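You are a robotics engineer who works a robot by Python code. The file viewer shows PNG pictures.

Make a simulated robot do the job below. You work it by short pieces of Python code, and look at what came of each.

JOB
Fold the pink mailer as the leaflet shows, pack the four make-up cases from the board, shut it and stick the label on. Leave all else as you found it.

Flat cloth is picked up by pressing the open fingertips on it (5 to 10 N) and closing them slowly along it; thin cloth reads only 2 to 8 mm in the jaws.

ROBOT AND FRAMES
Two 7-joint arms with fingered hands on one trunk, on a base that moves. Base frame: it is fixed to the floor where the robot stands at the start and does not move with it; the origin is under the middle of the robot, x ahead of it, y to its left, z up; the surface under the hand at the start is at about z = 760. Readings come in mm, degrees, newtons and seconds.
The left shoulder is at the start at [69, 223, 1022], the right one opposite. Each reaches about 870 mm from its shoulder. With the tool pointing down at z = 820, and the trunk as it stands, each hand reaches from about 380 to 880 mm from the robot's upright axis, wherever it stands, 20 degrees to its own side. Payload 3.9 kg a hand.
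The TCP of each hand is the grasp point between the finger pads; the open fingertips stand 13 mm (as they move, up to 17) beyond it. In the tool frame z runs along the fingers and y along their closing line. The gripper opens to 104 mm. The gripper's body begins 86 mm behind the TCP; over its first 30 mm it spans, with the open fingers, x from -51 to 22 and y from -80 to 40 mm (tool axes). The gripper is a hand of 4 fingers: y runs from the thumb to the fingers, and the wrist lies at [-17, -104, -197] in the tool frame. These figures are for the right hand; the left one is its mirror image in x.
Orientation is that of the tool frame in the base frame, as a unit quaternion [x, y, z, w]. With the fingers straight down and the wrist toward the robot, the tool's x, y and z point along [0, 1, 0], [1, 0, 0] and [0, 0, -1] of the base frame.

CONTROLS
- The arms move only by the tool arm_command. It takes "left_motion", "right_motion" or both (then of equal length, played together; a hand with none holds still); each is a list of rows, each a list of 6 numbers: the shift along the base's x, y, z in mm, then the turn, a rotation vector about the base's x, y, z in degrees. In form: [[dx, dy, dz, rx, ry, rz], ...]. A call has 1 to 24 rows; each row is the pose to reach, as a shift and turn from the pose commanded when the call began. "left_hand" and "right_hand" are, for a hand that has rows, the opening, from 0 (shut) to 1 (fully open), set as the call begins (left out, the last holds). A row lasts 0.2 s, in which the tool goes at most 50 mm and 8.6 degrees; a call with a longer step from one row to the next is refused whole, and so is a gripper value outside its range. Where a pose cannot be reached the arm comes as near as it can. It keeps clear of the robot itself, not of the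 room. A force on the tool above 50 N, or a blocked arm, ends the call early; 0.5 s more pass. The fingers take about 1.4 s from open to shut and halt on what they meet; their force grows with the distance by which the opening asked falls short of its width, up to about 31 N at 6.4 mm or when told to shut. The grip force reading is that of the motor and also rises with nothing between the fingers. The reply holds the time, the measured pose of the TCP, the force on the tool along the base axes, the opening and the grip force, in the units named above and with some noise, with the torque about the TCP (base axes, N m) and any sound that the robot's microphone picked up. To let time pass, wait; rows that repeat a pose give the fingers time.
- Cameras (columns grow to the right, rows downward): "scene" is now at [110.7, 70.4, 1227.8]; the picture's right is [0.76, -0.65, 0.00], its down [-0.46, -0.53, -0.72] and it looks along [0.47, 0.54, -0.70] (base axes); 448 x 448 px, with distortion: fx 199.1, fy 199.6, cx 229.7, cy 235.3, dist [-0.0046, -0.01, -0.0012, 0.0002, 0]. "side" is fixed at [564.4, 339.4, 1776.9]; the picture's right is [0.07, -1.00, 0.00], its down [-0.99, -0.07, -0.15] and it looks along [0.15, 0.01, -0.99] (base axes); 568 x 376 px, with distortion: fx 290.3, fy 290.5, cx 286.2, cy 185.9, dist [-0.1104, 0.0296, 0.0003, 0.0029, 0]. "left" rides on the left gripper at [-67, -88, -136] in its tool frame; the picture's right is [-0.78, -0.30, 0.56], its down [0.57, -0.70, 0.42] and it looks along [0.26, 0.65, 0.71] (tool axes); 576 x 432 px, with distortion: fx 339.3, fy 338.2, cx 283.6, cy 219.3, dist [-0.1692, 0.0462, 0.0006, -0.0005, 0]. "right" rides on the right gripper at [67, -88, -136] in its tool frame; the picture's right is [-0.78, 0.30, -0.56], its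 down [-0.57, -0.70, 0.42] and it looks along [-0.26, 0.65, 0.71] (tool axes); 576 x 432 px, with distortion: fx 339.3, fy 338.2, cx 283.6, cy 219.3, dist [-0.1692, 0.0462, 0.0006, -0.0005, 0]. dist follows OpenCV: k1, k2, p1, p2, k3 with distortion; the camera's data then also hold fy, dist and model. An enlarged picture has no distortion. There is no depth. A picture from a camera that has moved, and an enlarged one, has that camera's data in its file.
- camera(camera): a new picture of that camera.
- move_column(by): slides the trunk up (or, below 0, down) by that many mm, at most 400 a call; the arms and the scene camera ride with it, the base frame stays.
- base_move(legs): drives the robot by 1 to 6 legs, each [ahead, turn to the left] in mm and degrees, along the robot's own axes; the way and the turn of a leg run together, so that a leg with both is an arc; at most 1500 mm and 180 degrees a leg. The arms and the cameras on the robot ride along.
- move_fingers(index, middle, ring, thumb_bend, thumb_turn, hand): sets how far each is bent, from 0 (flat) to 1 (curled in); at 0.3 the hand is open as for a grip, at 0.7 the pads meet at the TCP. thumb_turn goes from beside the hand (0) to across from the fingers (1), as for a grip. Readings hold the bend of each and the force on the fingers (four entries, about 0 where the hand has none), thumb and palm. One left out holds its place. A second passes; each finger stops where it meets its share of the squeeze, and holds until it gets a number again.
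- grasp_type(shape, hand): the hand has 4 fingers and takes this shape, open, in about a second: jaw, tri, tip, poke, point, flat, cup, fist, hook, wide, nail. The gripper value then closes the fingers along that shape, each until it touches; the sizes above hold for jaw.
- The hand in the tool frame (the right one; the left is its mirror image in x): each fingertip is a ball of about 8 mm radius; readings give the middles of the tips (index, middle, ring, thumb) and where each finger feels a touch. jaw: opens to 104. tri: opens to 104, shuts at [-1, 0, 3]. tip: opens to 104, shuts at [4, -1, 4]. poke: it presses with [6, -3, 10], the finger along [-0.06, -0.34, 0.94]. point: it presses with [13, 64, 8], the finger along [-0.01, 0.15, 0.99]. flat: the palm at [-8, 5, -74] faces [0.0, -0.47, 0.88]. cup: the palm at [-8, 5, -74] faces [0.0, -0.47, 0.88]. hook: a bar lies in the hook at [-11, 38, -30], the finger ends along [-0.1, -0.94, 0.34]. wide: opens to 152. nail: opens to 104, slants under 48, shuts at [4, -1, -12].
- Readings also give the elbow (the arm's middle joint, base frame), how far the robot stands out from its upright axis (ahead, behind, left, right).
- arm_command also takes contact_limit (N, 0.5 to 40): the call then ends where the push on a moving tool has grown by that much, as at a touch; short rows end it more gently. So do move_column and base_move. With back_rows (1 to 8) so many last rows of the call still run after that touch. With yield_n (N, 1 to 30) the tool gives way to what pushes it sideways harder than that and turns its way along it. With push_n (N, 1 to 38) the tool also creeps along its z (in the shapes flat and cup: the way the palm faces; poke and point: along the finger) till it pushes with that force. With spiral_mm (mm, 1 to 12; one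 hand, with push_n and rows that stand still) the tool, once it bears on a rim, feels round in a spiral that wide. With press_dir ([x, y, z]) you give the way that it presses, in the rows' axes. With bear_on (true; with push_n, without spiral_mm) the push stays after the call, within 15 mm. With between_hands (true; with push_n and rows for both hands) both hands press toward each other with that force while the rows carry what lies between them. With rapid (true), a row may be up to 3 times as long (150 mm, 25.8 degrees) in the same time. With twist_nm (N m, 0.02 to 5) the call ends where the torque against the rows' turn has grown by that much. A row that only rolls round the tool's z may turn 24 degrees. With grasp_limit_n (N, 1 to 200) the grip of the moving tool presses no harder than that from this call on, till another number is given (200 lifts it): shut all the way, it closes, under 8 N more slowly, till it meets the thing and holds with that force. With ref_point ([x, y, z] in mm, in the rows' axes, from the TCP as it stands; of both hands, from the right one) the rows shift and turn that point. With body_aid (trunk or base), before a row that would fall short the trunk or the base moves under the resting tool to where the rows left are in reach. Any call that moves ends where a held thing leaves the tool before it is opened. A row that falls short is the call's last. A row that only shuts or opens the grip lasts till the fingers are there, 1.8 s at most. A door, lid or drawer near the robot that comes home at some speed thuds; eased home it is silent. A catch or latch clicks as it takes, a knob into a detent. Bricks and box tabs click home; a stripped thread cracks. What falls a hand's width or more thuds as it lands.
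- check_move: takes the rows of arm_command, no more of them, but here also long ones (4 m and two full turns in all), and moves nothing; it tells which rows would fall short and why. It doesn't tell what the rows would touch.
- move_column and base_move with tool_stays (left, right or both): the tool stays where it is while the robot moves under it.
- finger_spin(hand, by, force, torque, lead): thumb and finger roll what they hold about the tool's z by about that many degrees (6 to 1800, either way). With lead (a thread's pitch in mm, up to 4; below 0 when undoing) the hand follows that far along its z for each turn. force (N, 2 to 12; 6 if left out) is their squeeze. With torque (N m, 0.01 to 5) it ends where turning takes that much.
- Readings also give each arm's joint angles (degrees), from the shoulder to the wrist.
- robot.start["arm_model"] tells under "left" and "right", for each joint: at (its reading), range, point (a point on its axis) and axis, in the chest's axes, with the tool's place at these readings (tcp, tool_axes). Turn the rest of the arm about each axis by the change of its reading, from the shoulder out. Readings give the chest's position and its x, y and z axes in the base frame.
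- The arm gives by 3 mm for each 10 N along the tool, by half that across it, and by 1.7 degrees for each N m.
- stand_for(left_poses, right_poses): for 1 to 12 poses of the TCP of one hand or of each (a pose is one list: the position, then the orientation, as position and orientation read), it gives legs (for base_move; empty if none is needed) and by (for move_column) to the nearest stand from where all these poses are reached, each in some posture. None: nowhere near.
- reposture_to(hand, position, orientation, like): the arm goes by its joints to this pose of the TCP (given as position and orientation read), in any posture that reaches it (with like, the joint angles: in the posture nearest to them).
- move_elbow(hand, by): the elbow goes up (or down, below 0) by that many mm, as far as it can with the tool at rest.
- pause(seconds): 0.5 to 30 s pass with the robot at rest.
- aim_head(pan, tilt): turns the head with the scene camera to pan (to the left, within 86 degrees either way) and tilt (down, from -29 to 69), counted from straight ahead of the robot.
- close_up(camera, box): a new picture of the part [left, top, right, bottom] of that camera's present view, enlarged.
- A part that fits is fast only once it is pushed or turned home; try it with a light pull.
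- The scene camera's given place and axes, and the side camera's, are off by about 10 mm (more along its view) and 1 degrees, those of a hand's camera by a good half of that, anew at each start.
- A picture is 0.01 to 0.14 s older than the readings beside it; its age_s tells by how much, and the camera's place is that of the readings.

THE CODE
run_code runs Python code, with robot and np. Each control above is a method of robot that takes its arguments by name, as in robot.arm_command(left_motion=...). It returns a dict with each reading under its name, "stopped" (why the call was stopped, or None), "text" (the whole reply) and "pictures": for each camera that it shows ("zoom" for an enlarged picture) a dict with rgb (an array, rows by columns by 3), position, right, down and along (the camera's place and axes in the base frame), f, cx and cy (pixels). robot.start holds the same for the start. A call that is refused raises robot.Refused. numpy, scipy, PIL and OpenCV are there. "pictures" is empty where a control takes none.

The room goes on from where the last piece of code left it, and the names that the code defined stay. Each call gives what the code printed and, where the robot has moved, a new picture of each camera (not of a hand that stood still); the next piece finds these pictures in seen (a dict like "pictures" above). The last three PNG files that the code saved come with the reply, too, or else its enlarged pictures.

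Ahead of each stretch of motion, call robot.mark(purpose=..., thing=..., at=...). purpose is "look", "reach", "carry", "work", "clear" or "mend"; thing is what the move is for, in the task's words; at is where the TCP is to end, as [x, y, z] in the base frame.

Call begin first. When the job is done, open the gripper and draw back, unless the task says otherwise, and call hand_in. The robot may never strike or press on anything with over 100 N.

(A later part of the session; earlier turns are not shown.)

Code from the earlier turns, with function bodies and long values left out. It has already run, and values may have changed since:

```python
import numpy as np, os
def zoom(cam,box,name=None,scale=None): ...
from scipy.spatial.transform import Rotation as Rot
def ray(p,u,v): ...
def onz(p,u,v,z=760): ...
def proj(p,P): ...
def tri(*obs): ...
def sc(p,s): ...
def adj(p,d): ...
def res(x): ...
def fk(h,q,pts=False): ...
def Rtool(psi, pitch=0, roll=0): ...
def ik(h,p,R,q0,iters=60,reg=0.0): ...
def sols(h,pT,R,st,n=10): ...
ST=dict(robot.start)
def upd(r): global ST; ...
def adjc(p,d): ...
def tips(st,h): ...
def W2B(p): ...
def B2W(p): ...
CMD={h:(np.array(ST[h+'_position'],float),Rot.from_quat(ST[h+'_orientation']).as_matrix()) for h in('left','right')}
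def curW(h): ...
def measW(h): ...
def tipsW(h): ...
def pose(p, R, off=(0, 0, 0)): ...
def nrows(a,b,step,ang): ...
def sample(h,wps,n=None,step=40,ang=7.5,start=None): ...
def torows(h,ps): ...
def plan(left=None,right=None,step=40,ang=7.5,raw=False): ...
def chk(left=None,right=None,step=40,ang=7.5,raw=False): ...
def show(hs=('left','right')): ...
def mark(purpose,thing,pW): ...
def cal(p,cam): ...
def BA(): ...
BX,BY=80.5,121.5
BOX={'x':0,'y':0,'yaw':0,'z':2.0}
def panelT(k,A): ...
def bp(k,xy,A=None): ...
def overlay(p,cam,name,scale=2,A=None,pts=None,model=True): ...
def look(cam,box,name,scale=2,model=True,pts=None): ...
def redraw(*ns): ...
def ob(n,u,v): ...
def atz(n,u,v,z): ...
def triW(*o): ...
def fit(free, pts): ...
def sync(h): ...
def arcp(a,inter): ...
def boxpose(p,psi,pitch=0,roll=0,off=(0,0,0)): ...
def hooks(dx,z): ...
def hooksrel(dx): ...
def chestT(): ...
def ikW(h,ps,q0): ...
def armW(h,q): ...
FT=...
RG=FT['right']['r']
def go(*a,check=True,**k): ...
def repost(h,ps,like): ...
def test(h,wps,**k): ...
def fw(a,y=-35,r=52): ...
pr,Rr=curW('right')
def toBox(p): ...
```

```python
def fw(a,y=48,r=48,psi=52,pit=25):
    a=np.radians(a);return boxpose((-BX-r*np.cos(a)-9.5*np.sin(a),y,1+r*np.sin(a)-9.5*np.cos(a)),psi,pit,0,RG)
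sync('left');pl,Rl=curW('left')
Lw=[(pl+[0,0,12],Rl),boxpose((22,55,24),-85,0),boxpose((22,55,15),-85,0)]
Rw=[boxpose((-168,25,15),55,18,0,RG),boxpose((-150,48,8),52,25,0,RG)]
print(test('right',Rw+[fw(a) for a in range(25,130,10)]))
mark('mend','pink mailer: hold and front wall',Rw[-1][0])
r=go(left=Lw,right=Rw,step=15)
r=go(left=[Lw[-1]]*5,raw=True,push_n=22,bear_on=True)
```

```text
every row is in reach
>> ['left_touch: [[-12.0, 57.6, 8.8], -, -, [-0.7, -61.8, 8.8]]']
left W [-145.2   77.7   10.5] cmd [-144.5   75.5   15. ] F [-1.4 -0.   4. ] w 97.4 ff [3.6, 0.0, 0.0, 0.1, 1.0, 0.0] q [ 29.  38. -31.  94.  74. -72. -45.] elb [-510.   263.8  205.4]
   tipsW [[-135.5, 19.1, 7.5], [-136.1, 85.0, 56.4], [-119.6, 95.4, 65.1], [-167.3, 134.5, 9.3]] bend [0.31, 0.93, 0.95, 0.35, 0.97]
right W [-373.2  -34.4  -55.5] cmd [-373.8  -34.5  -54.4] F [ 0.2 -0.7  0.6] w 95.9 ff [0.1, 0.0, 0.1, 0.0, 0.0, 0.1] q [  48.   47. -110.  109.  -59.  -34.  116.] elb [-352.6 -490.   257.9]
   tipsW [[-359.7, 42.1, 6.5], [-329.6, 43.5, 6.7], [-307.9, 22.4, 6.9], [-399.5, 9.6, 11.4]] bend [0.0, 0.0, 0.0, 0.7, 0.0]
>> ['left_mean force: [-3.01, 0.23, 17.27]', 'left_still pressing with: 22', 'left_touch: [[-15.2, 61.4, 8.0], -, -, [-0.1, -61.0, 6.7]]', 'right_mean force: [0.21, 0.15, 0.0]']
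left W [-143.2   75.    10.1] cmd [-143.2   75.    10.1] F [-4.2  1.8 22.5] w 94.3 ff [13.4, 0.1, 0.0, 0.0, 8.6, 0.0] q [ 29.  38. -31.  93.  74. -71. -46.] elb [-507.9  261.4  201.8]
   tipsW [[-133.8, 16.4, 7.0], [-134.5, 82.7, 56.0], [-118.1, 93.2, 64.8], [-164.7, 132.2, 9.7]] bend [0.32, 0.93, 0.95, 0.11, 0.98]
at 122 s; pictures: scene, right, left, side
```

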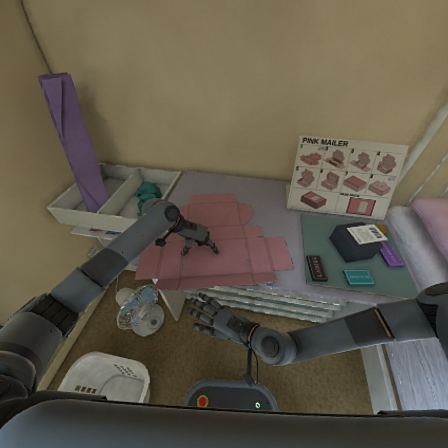

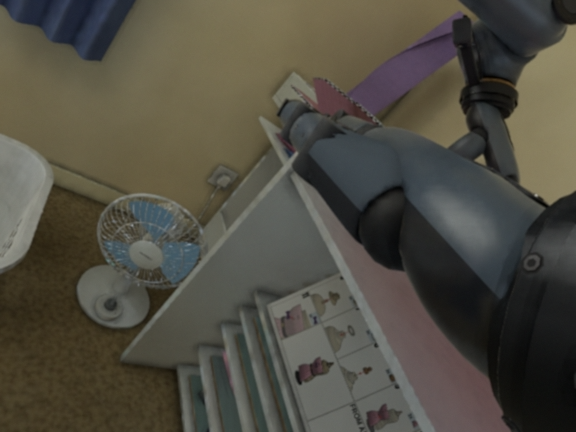

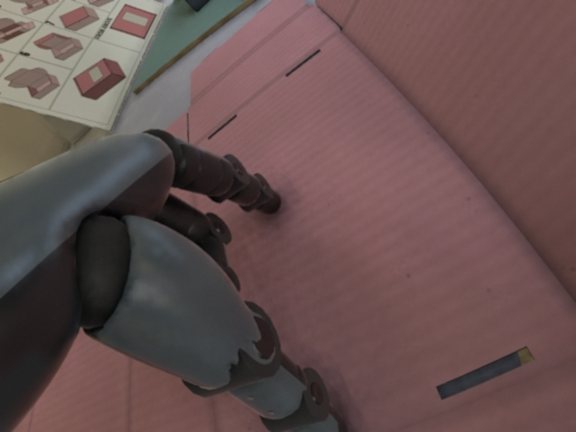

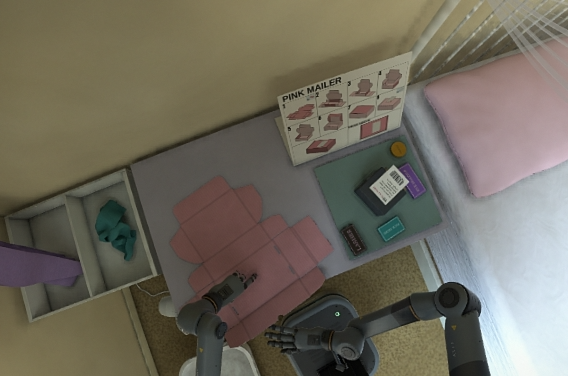

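```python
def sync(h):
    F=np.array(ST[h+'_contact_force'],float);R=Rot.from_quat(ST[h+'_orientation']).as_matrix();p=np.array(ST[h+'_position'],float)
    if np.linalg.norm(F)>2.5:
        z=R[:,2];p=p-0.42*(F@z)*z-0.2*(F-(F@z)*z)
    CMD[h]=(p,R)
mark('work','pink mailer: raise the front wall',fw(122)[0])
r=go(right=[fw(a) for a in list(range(22,122,5))+[122]],step=10)
BOX['front']=122
print(toBox(tipsW('right')))
look('left',None,'a');look('side',[150,160,350,360],'b',2)
```

```text
>> ['left_still pressing with: 22', 'left_touch: [[-15.7, 58.1, 8.7], -, -, [-0.2, -64.9, 4.8]]', 'right_touch: [-, -, [-44.0, 106.8, -27.9], -]']
right W [-293.2  -11.5  -15.3] cmd [-290.2  -10.9  -15.7] F [-3.8  0.   0.4] w 95.9 ff [0.0, 0.0, 3.9, 0.0, 0.1, 0.1] q [  56.   48. -105.  106.  -52.  -24.  118.] elb [-328.6 -479.9  290. ]
   tipsW [[-281.0, 64.7, 47.3], [-251.0, 66.2, 47.9], [-228.7, 46.3, 51.2], [-320.7, 31.9, 51.5]] bend [0.0, 0.0, 0.0, 0.7, 0.0]
[[-112.3   81.8   47.3]
 [ -83.    75.    47.9]
 [ -67.    49.8   51.2]
 [-159.4   61.    51.5]]
at 129 s; pictures: scene, right, side, a.png, b.png
```

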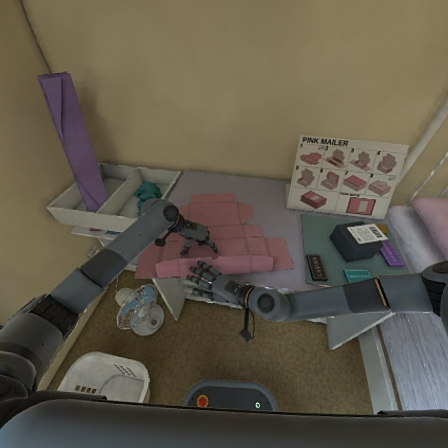

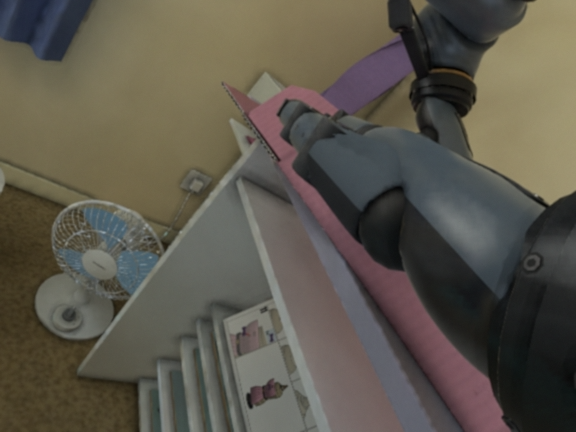

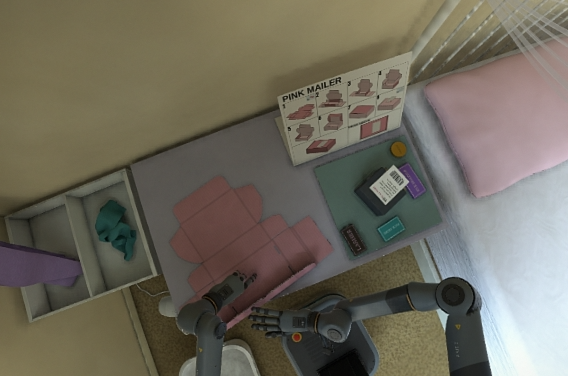

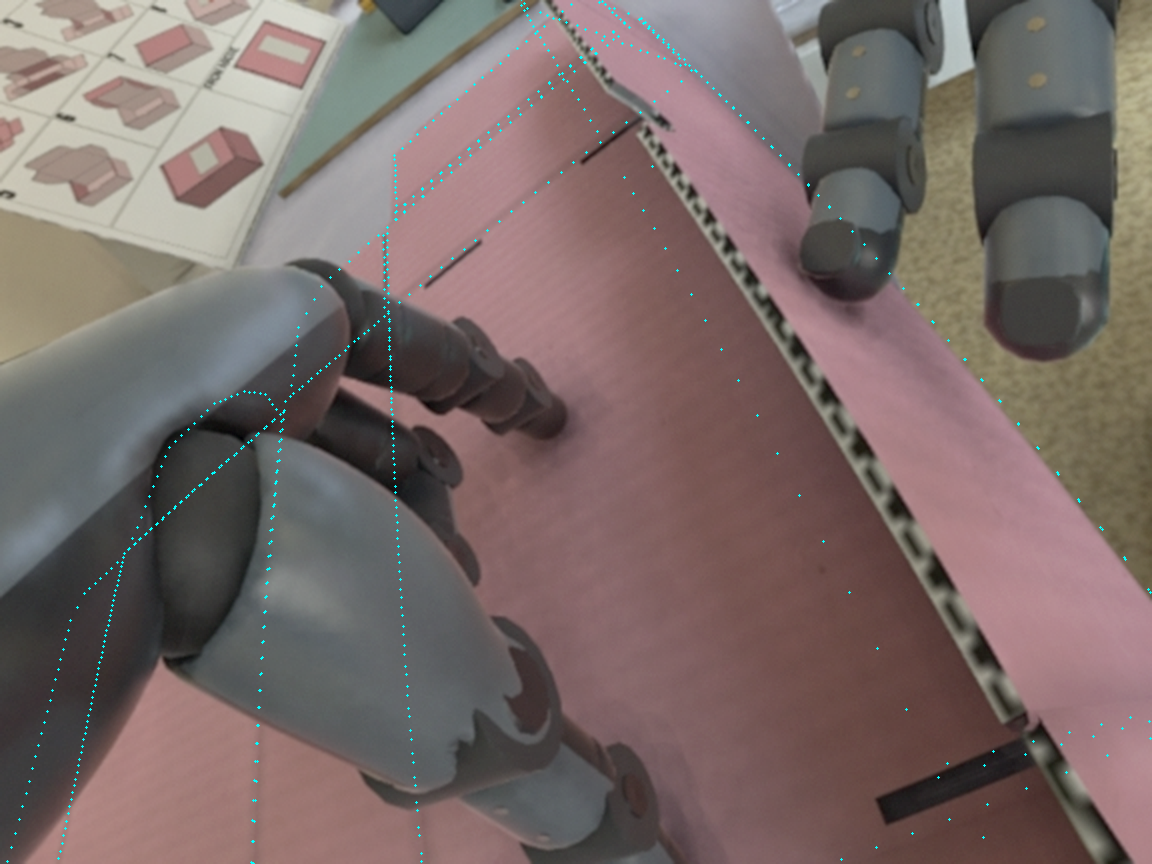

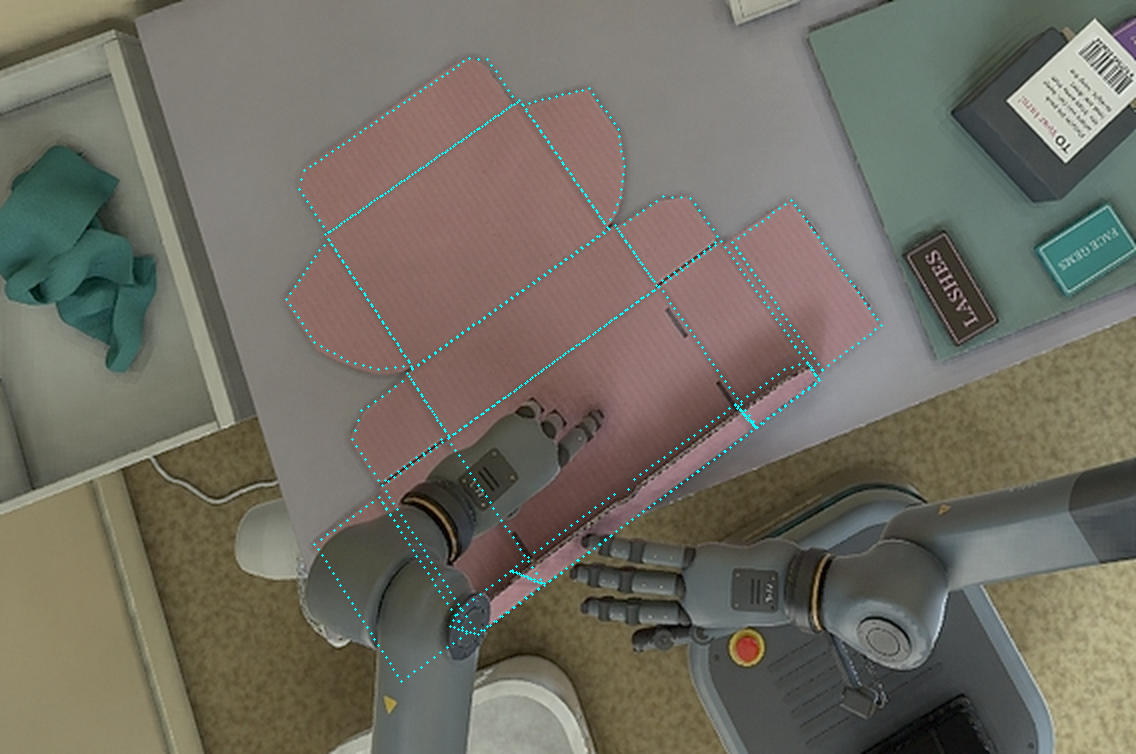

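```python
fit(['front'],[('a',640,133,'front',(-151,11)),('a',606,86,'front',(-151,-11)),('a',1008,720,'front',(-151,121))])
r=go(right=[fw(128),fw(134)],step=8)
look('left',None,'a')
r=go(right=[fw(115),fw(95),fw(75)],step=12)
look('left',None,'c');look('side',[150,160,350,360],'b',2)
```

```text
{'front': 114.7} res mm [1.3 2.6 1.5]
>> ['left_still pressing with: 22', 'left_touch: [[-15.5, 59.7, 8.3], -, -, [-0.3, -66.0, 5.0]]', 'right_touch: [-, -, [-42.7, 100.9, -21.7], -]']
right W [-284.4   -8.2  -17.8] cmd [-281.4   -8.4  -20.3] F [-3.1 -1.7  2.6] w 95.9 ff [0.1, 0.0, 3.8, 0.0, 0.0, 0.0] q [  55.   47. -103.  104.  -54.  -23.  120.] elb [-328.2 -474.4  285. ]
   tipsW [[-272.1, 67.8, 45.1], [-242.1, 69.2, 45.7], [-220.2, 48.6, 47.3], [-311.8, 35.0, 49.1]] bend [0.0, 0.0, 0.0, 0.7, 0.0]
>> ['left_still pressing with: 22', 'left_touch: [[-15.5, 59.3, 8.3], -, -, [-0.4, -65.6, 4.5]]', 'right_touch: [-, -, [-44.4, 104.5, -22.6], -]']
right W [-329.3  -20.5  -19.8] cmd [-327.7  -21.5  -17.5] F [-1.3  0.1 -0.6] w 95.9 ff [0.1, 0.1, 0.9, 0.0, 0.0, 0.0] q [  54.   49. -108.  111.  -52.  -30.  115.] elb [-331.7 -485.9  284. ]
   tipsW [[-316.0, 55.9, 42.3], [-286.0, 57.3, 42.6], [-264.0, 37.2, 42.4], [-355.8, 23.3, 47.1]] bend [0.0, 0.0, 0.0, 0.7, 0.0]
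at 139 s; pictures: scene, right, side, a.png, c.png, b.png
```

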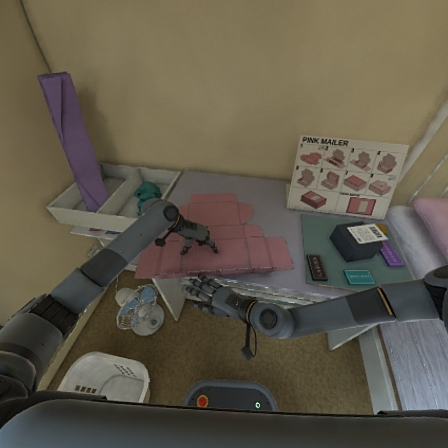

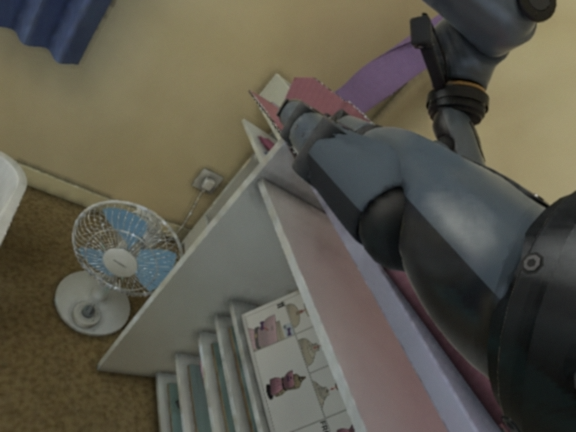

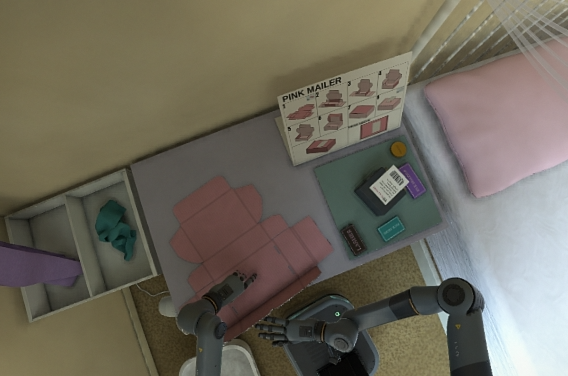

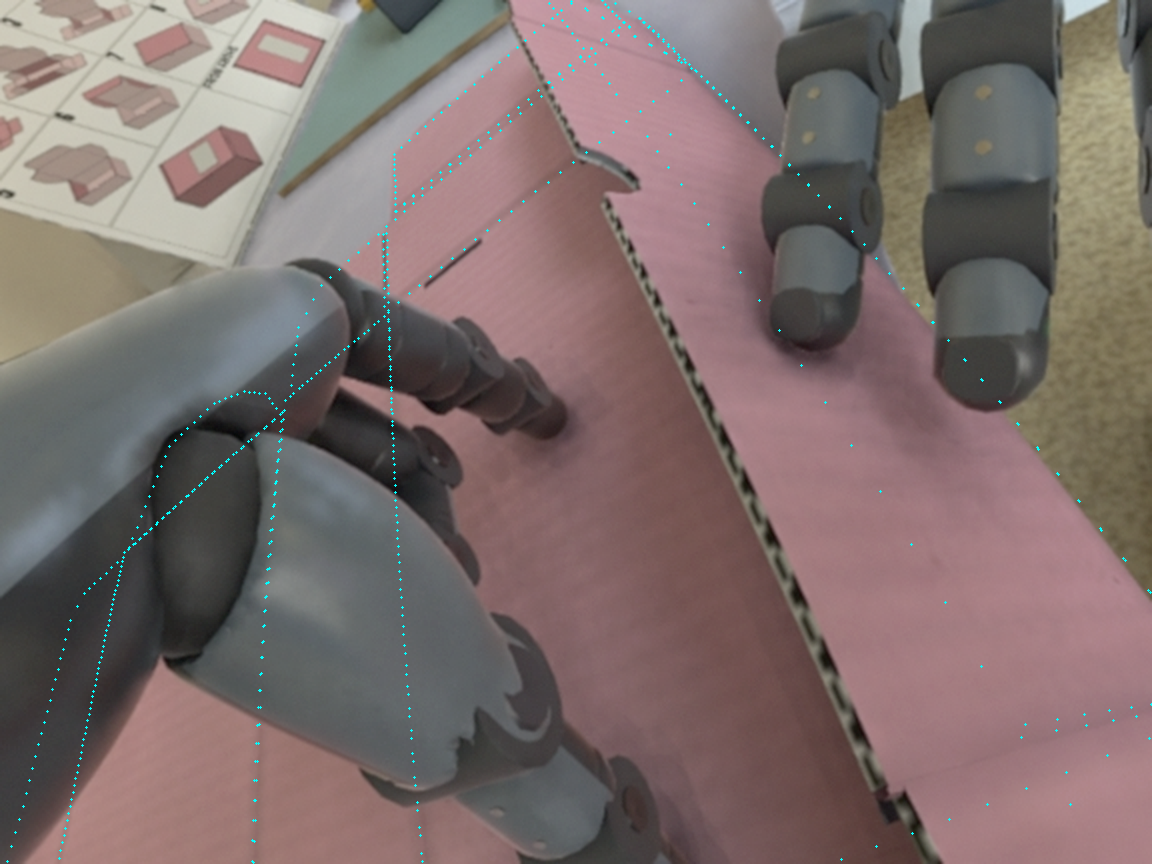

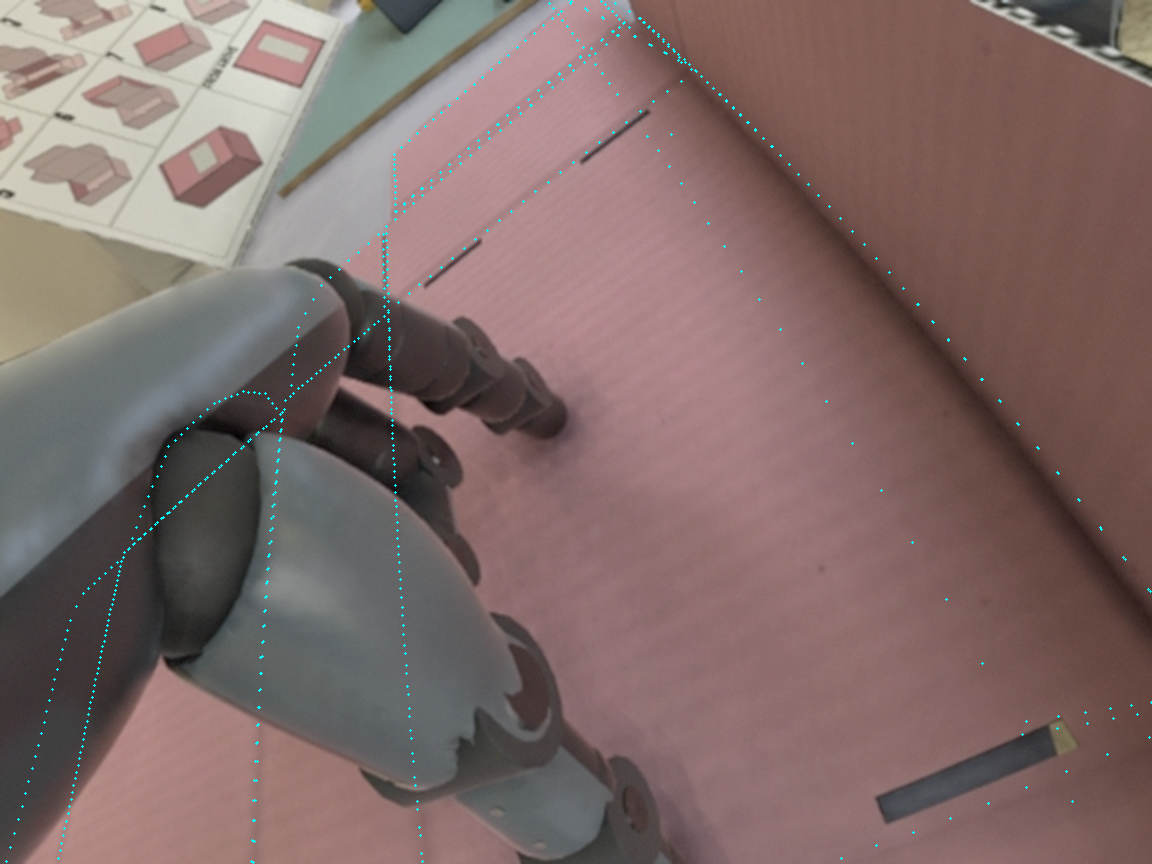

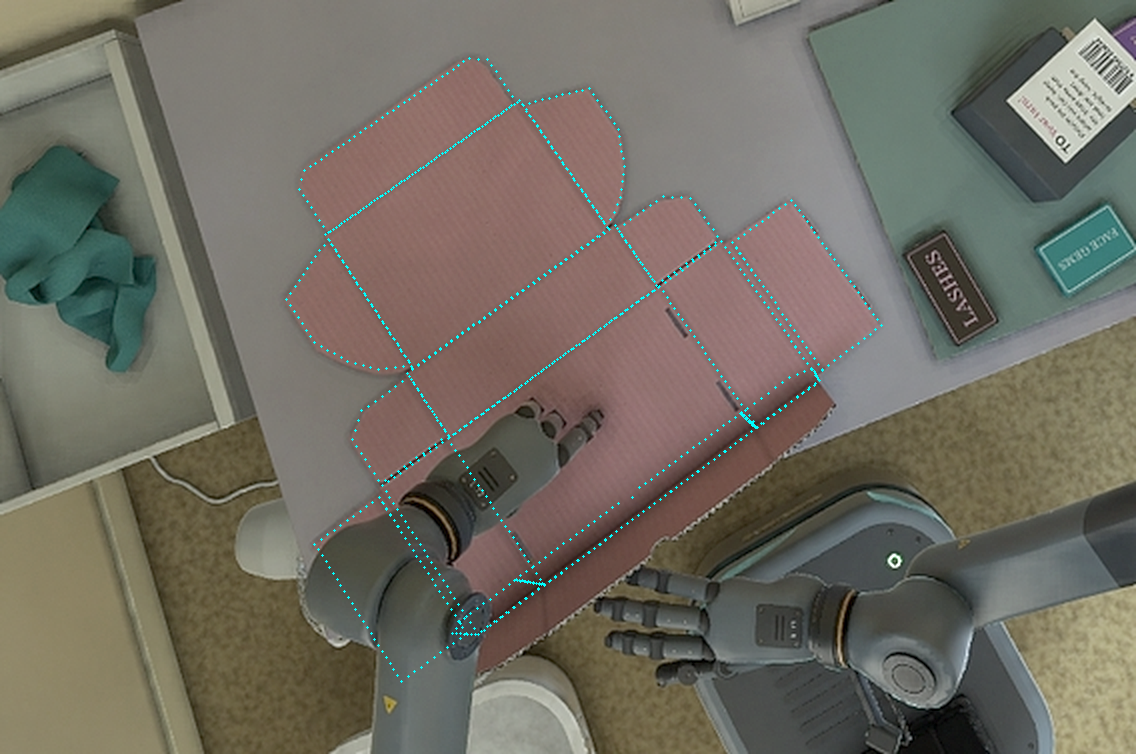

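```python
mark('work','pink mailer: crease the front wall',fw(172,pit=10)[0])
r=go(right=[fw(a) for a in(90,105,120)],step=15,quiet=True)
r=go(right=[fw(a,pit=25-15*(a-120)/55,r=50) for a in range(125,176,5)],step=8,contact_limit=12)
print(toBox(tipsW('right')))
look('left',None,'a',model=False)
```

```text
>> ['left_still pressing with: 22', 'left_touch: [[-15.6, 59.2, 8.5], -, -, [0.3, -66.6, 5.1]]', 'right_touch: [-, -, [-44.0, 103.3, -20.4], -]']
>> ['left_still pressing with: 22', 'left_touch: [[-15.6, 57.4, 10.5], -, -, [0.0, -65.8, 5.2]]', 'right_touch: [-, -, [-41.2, 99.5, -20.7], -]']
STOPPED stopped in row 5 (right hand): the force on the tool changed by as much as was asked; the commanded pose now lies on the row's line, as far along as the tool got
right W [-273.6  -11.1  -14.5] cmd [-273.6  -11.1  -14.5] F [-2.7 -1.8  4.6] w 95.9 ff [0.0, 0.0, 5.4, 0.1, 0.1, 0.1] q [  68.   46. -113.  107.  -34.  -24.  110.] elb [-300.3 -452.1  331. ]
   tipsW [[-260.4, 73.1, 36.6], [-230.4, 75.0, 35.9], [-208.1, 55.4, 40.2], [-299.3, 40.8, 46.7]] bend [0.0, 0.0, 0.0, 0.7, 0.0]
[[ -90.1   84.2   36.6]
 [ -60.8   77.9   35.9]
 [ -44.7   52.9   40.2]
 [-136.5   63.7   46.7]]
at 145 s; pictures: scene, right, side, a.png
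```

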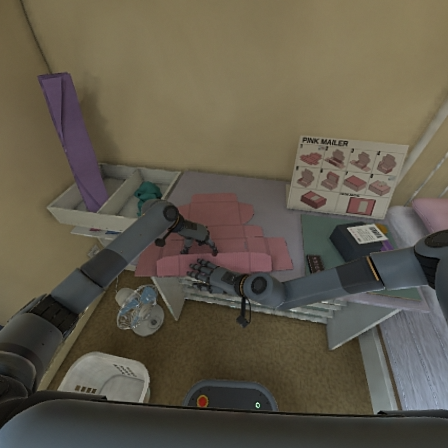

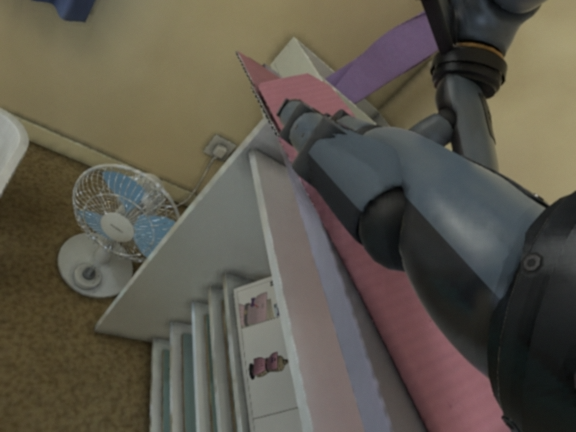

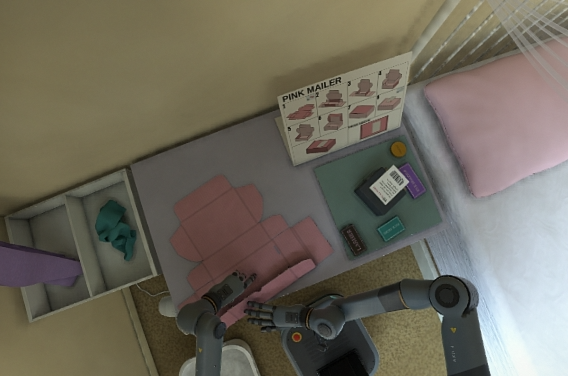

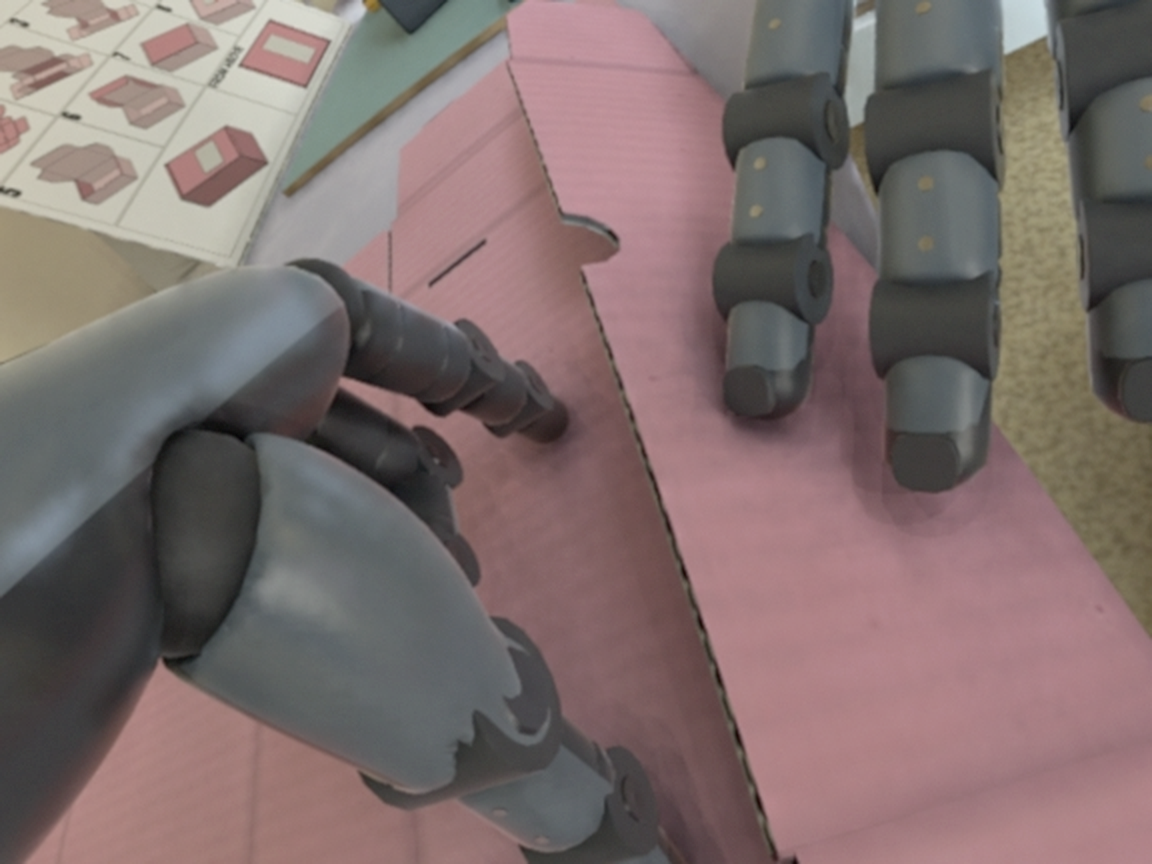

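```python
fit(['front'],[('a',580,266,'front',(-151,11)),('a',560,214,'front',(-151,-11)),('a',777,856,'front',(-151,121)),('a',507,62,'front',(-151,-121))])
sync('right');pr,Rr=curW('right');Rb=Rot.from_euler('z',BOX['yaw'],degrees=True).as_matrix()
for k in(1,2):
    r=go(right=[(pr+Rb@np.array([1.8,0,-3.0])*k,Rr)]*3,raw=True,quiet=True)
    print(r['right_finger forces'],r['right_mean force'] if 'right_mean force' in r else None,toBox(tipsW('right'))[2])
    if r['right_finger forces'][2]>9: break
look('left',None,'a')
```

```text
{'front': 140.6} res mm [4.1 4.3 5.6 3.1]
>> ['left_mean force: [2.85, 2.17, 20.83]', 'left_still pressing with: 22', 'left_touch: [[-15.1, 57.8, 9.2], -, -, [0.3, -66.5, 5.1]]', 'right_mean force: [-3.16, -2.7, 7.74]', 'right_touch: [-, -, [-40.9, 98.2, -19.7], -]']
[0.0, 0.0, 8.2, 0.0, 0.0, 0.0] [-3.16, -2.7, 7.74] [-43.7  53.4  39.9]
>> ['left_mean force: [2.89, 2.3, 20.85]', 'left_still pressing with: 22', 'left_touch: [[-15.2, 58.4, 9.3], -, -, [-0.1, -65.3, 4.5]]', 'right_mean force: [-3.85, -4.15, 8.79]', 'right_touch: [-, -, [-42.4, 99.1, -21.1], -]']
[0.1, 0.1, 10.2, 0.0, 0.0, 0.0] [-3.85, -4.15, 8.79] [-42.5  53.9  38.5]
at 151 s; pictures: scene, right, side, a.png
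```

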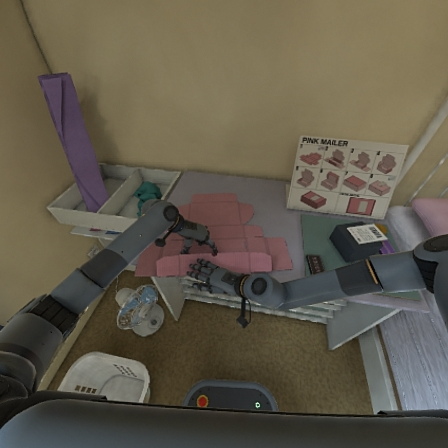

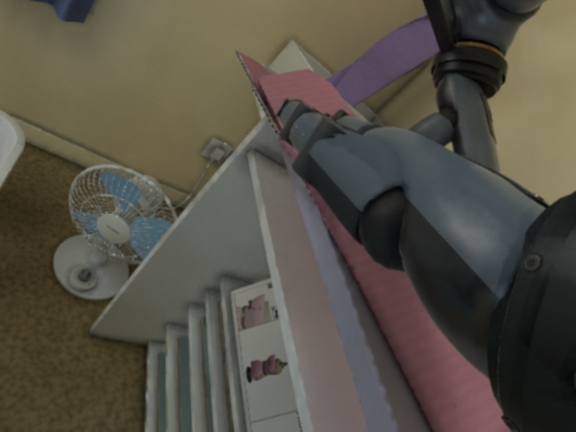

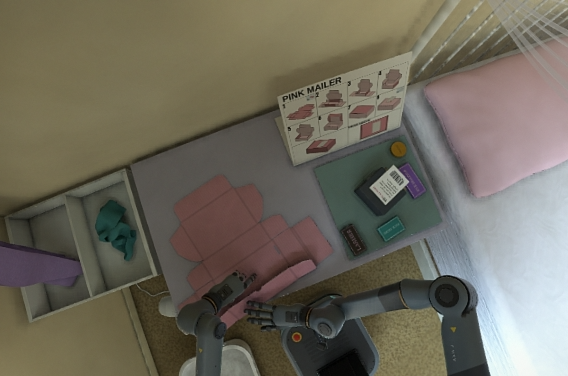

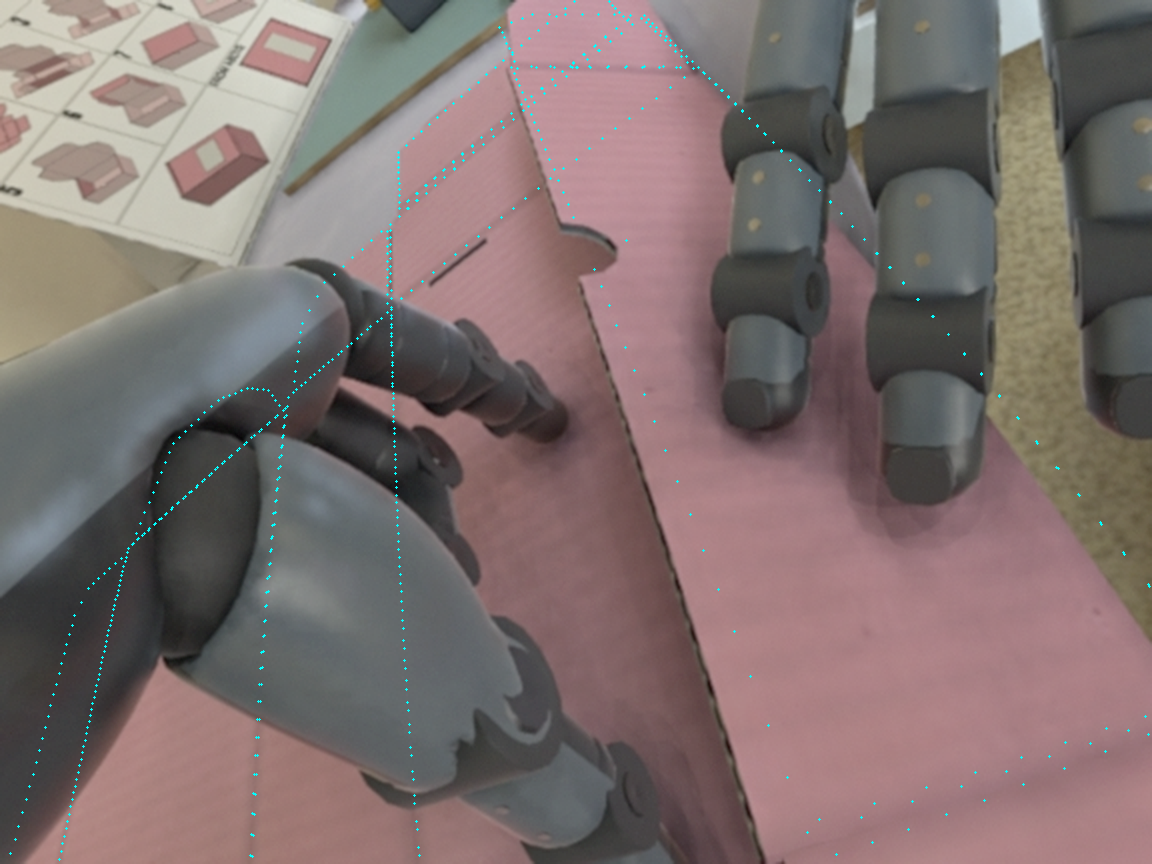

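```python
sync('right')
mark('clear','pink mailer: front wall',fw(45)[0])
r=go(right=[fw(a) for a in(125,110,95,80,65,50)],step=14)
look('left',None,'a');look('side',[150,160,350,360],'b',2);look('scene',[130,200,300,340],'c',2.3)
```

```text
>> ['left_still pressing with: 22', 'left_touch: [[-14.3, 57.7, 10.5], -, -, [-0.5, -65.9, 5.7]]']
right W [-344.4  -28.   -33.1] cmd [-343.6  -26.   -30.8] F [ 0.3 -0.2  0.2] w 95.9 ff [0.0, 0.0, 0.0, 0.1, 0.1, 0.0] q [  52.   49. -109.  111.  -52.  -30.  115.] elb [-339.2 -486.6  277.5]
   tipsW [[-328.8, 49.3, 27.4], [-298.8, 50.6, 26.6], [-276.2, 29.7, 26.4], [-368.6, 17.1, 33.8]] bend [0.0, 0.0, 0.0, 0.7, 0.0]
at 158 s; pictures: scene, right, side, a.png, b.png, c.png
```

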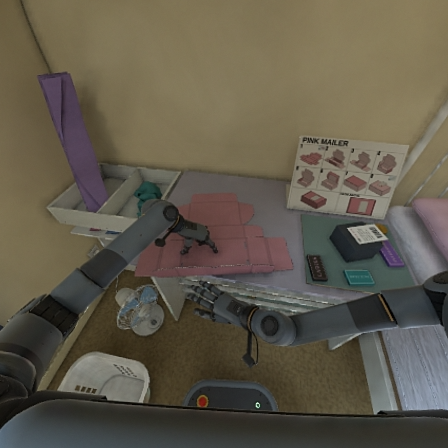

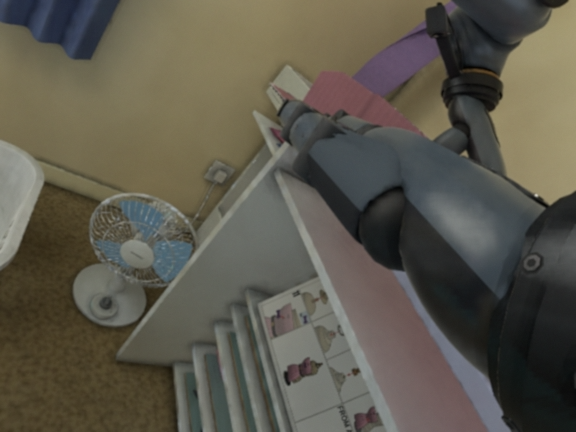

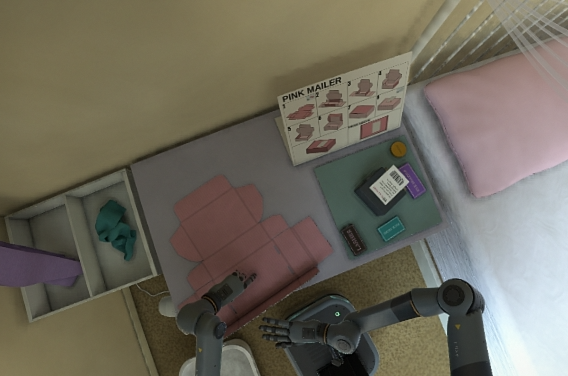

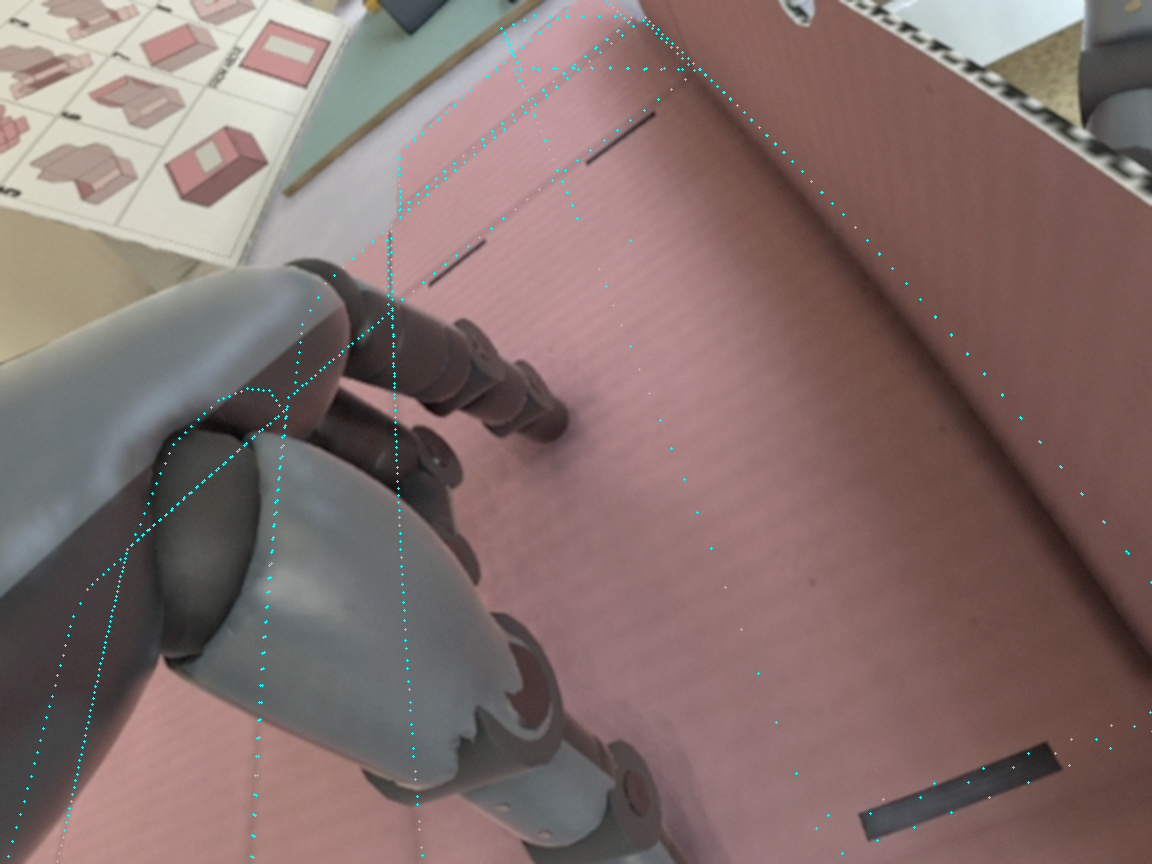

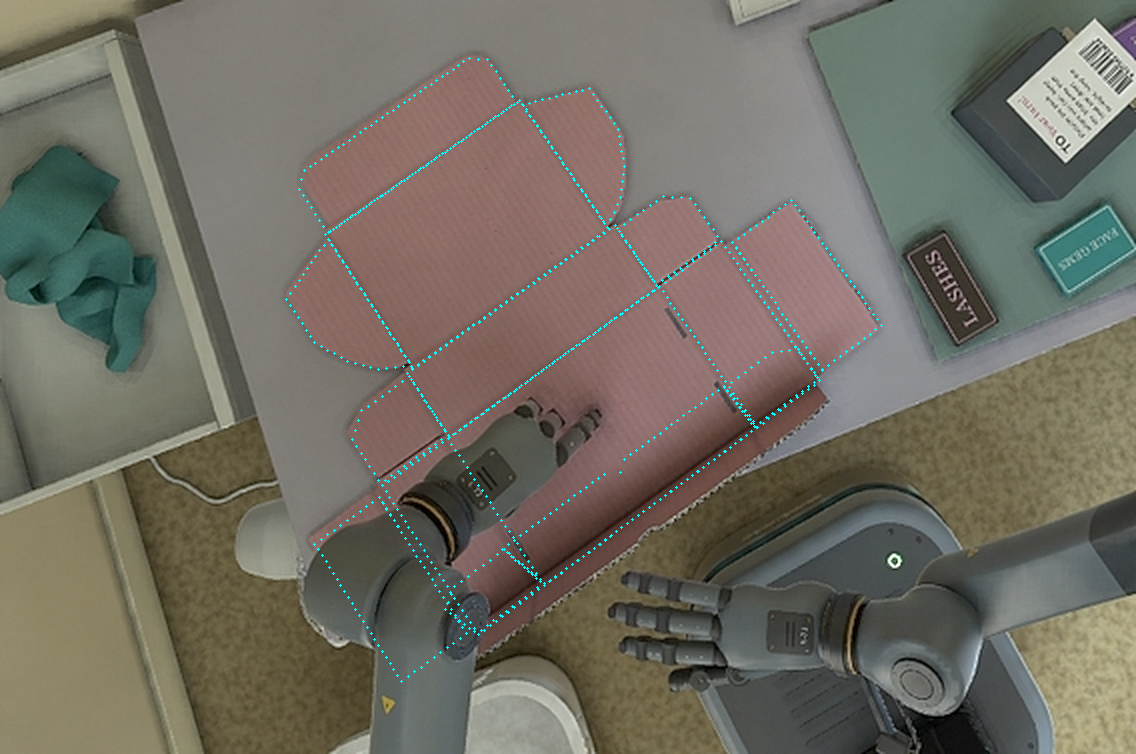

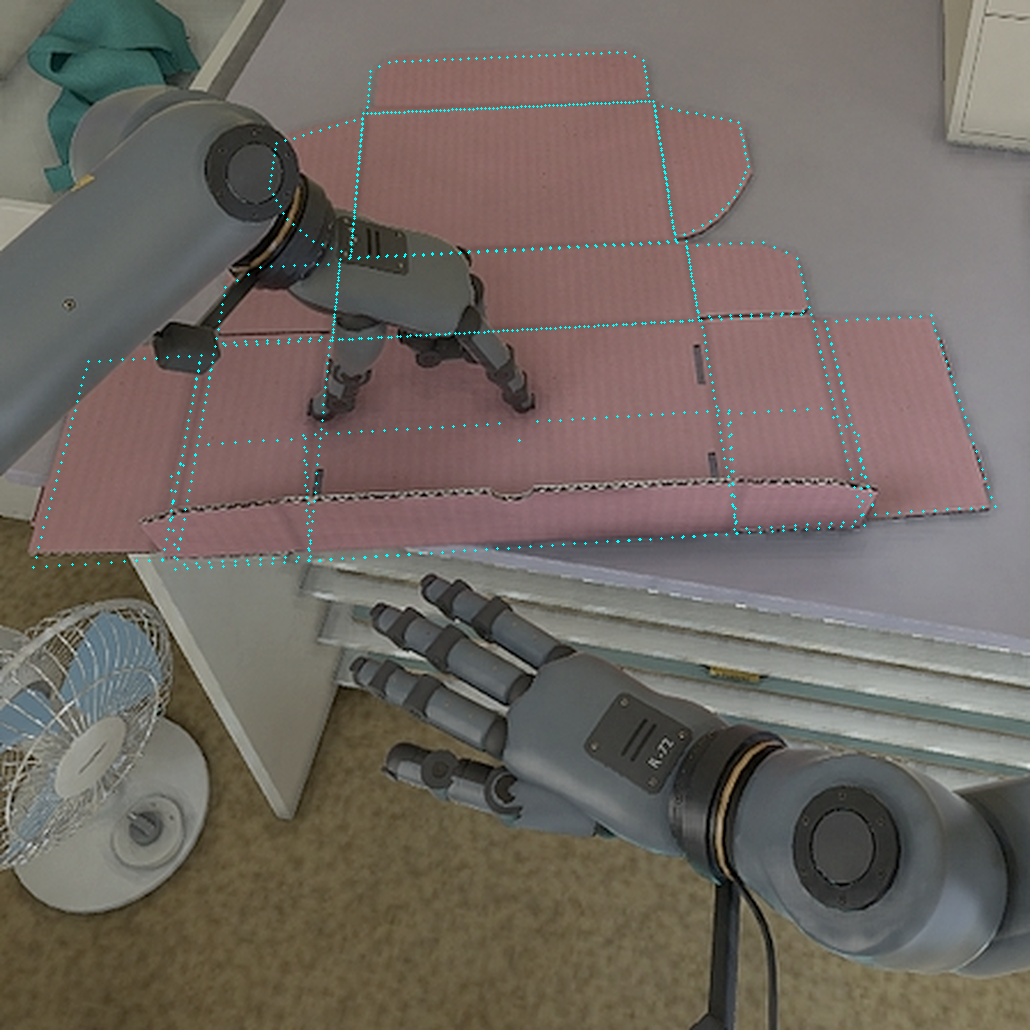

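```python
fit(['x','y','yaw','front'],[('c',702,317,'base',(BX,-BY)),('c',990,508,'inR',(-73.5,-274)),('c',931,317,'inR',(73.5,-274)),('c',674,240,'lid',(154,-113)),('c',30,553,'inL',(-73.5,274)),('b',311,540,'inL',(73.5,274)),('b',408,365,'lid',(154,113)),('b',658,287,'base',(BX,-BY)),
('c',492,491,'front',(-151,11)),('c',534,489,'front',(-151,-11)),('c',731,481,'front',(-151,-121)),('c',300,499,'front',(-151,121)),('b',648,534,'front',(-151,11)),('b',664,523,'front',(-151,-11))])
print(toBox(triW(('c',492,491),('b',648,534))[0]),toBox(triW(('c',534,489),('b',664,523))[0]))
```

```text
{'x': -148.3, 'y': 17.9, 'yaw': 15.3, 'front': 82.6} res mm [1.  1.7 1.  1.8 3.6 1.3 3.  2.4 1.6 1.9 8.8 9.6 8.5 3.1]
[-89.1   8.   68.9] [-89.5 -11.4  70.3]
at 158 s; pictures: none, as the robot has not moved
```

```python
BOX['front']=83
sync('left');sync('right');pl,Rl=curW('left')
IX=FT['right']['i']
Lw=[(pl+[0,0,20],Rl),boxpose((-10,50,90),-65,0),boxpose((-60,15,125),-25,0)]
Rw=[pose((-320,-40,50),Rtool(65,18),RG),pose((-260,-170,125),Rtool(65,5),RG),pose((-60,-230,120),Rtool(68,-5),RG)]
mark('reach','pink mailer: pinch the front wall',boxpose((-83,0,22),0)[0])
r=go(left=Lw,right=Rw,step=35)
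r=upd(robot.grasp_type(shape='jaw',hand='left'))
r=upd(robot.move_fingers(thumb_turn=1,thumb_bend=1,hand='right'));print(r['right_fingertips'],r['right_bend'])
```

```text
Traceback (most recent call last):
  File "code60", line 8, in <module>
    r=go(left=Lw,right=Rw,step=35)
  File "code44", line 11, in go
    if 'every row is in reach' not in t: raise Exception('NOT RUN: '+t)
                                         ^^^^^^^^^^^^^^^^^^^^^^^^^^^^^^
Exception: NOT RUN: right hand would fall short: row 8, 9, 10 (row 8: joint 3, 4 at its end (1 is at the shoulder); short by 22.0 mm and 2.0 degrees; another posture of the arm reaches the last pose; with body_aid the robot looks for a place from which the rows are in reach)
left fingertips at the last pose, as now bent (base frame): [[377.0, 400.0, 873.0], [318.0, 410.0, 925.0], [311.0, 427.0, 933.0], [258.0, 384.0, 884.0]]
right fingertips at the last pose, as now bent (base frame): [[507.0, 227.0, 880.0], [535.0, 238.0, 873.0], [563.0, 230.0, 879.0], [483.0, 190.0, 906.0]]
at 159 s; pictures: scene, side
```

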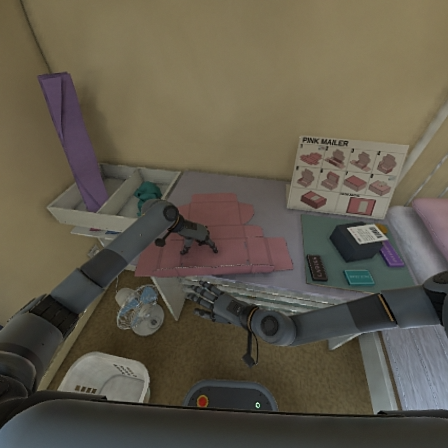

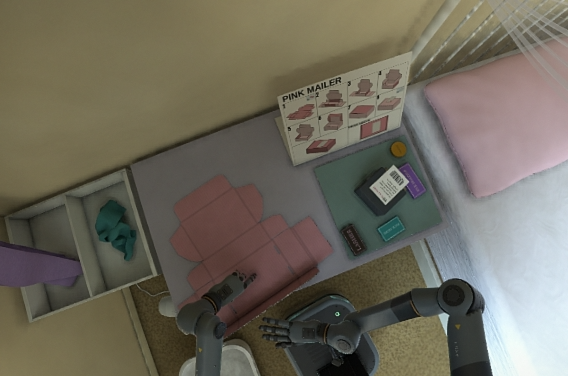

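```python
for nm,w in {'a':[pose((-290,-20,100),Rtool(70,15),RG),pose((-180,-110,125),Rtool(75,5),RG),pose((-40,-220,110),Rtool(70,-5),RG)],
'b':[pose((-300,-20,50),Rtool(70,18),RG),pose((-240,-60,110),Rtool(80,10),RG),pose((-120,-160,115),Rtool(80,0),RG),pose((-30,-220,90),Rtool(70,-5),RG)]}.items(): print(nm,test('right',w))
print(test('left',Lw))
```

```text
a every row is in reach
b every row is in reach
every row is in reach
at 162 s; pictures: scene, side
```

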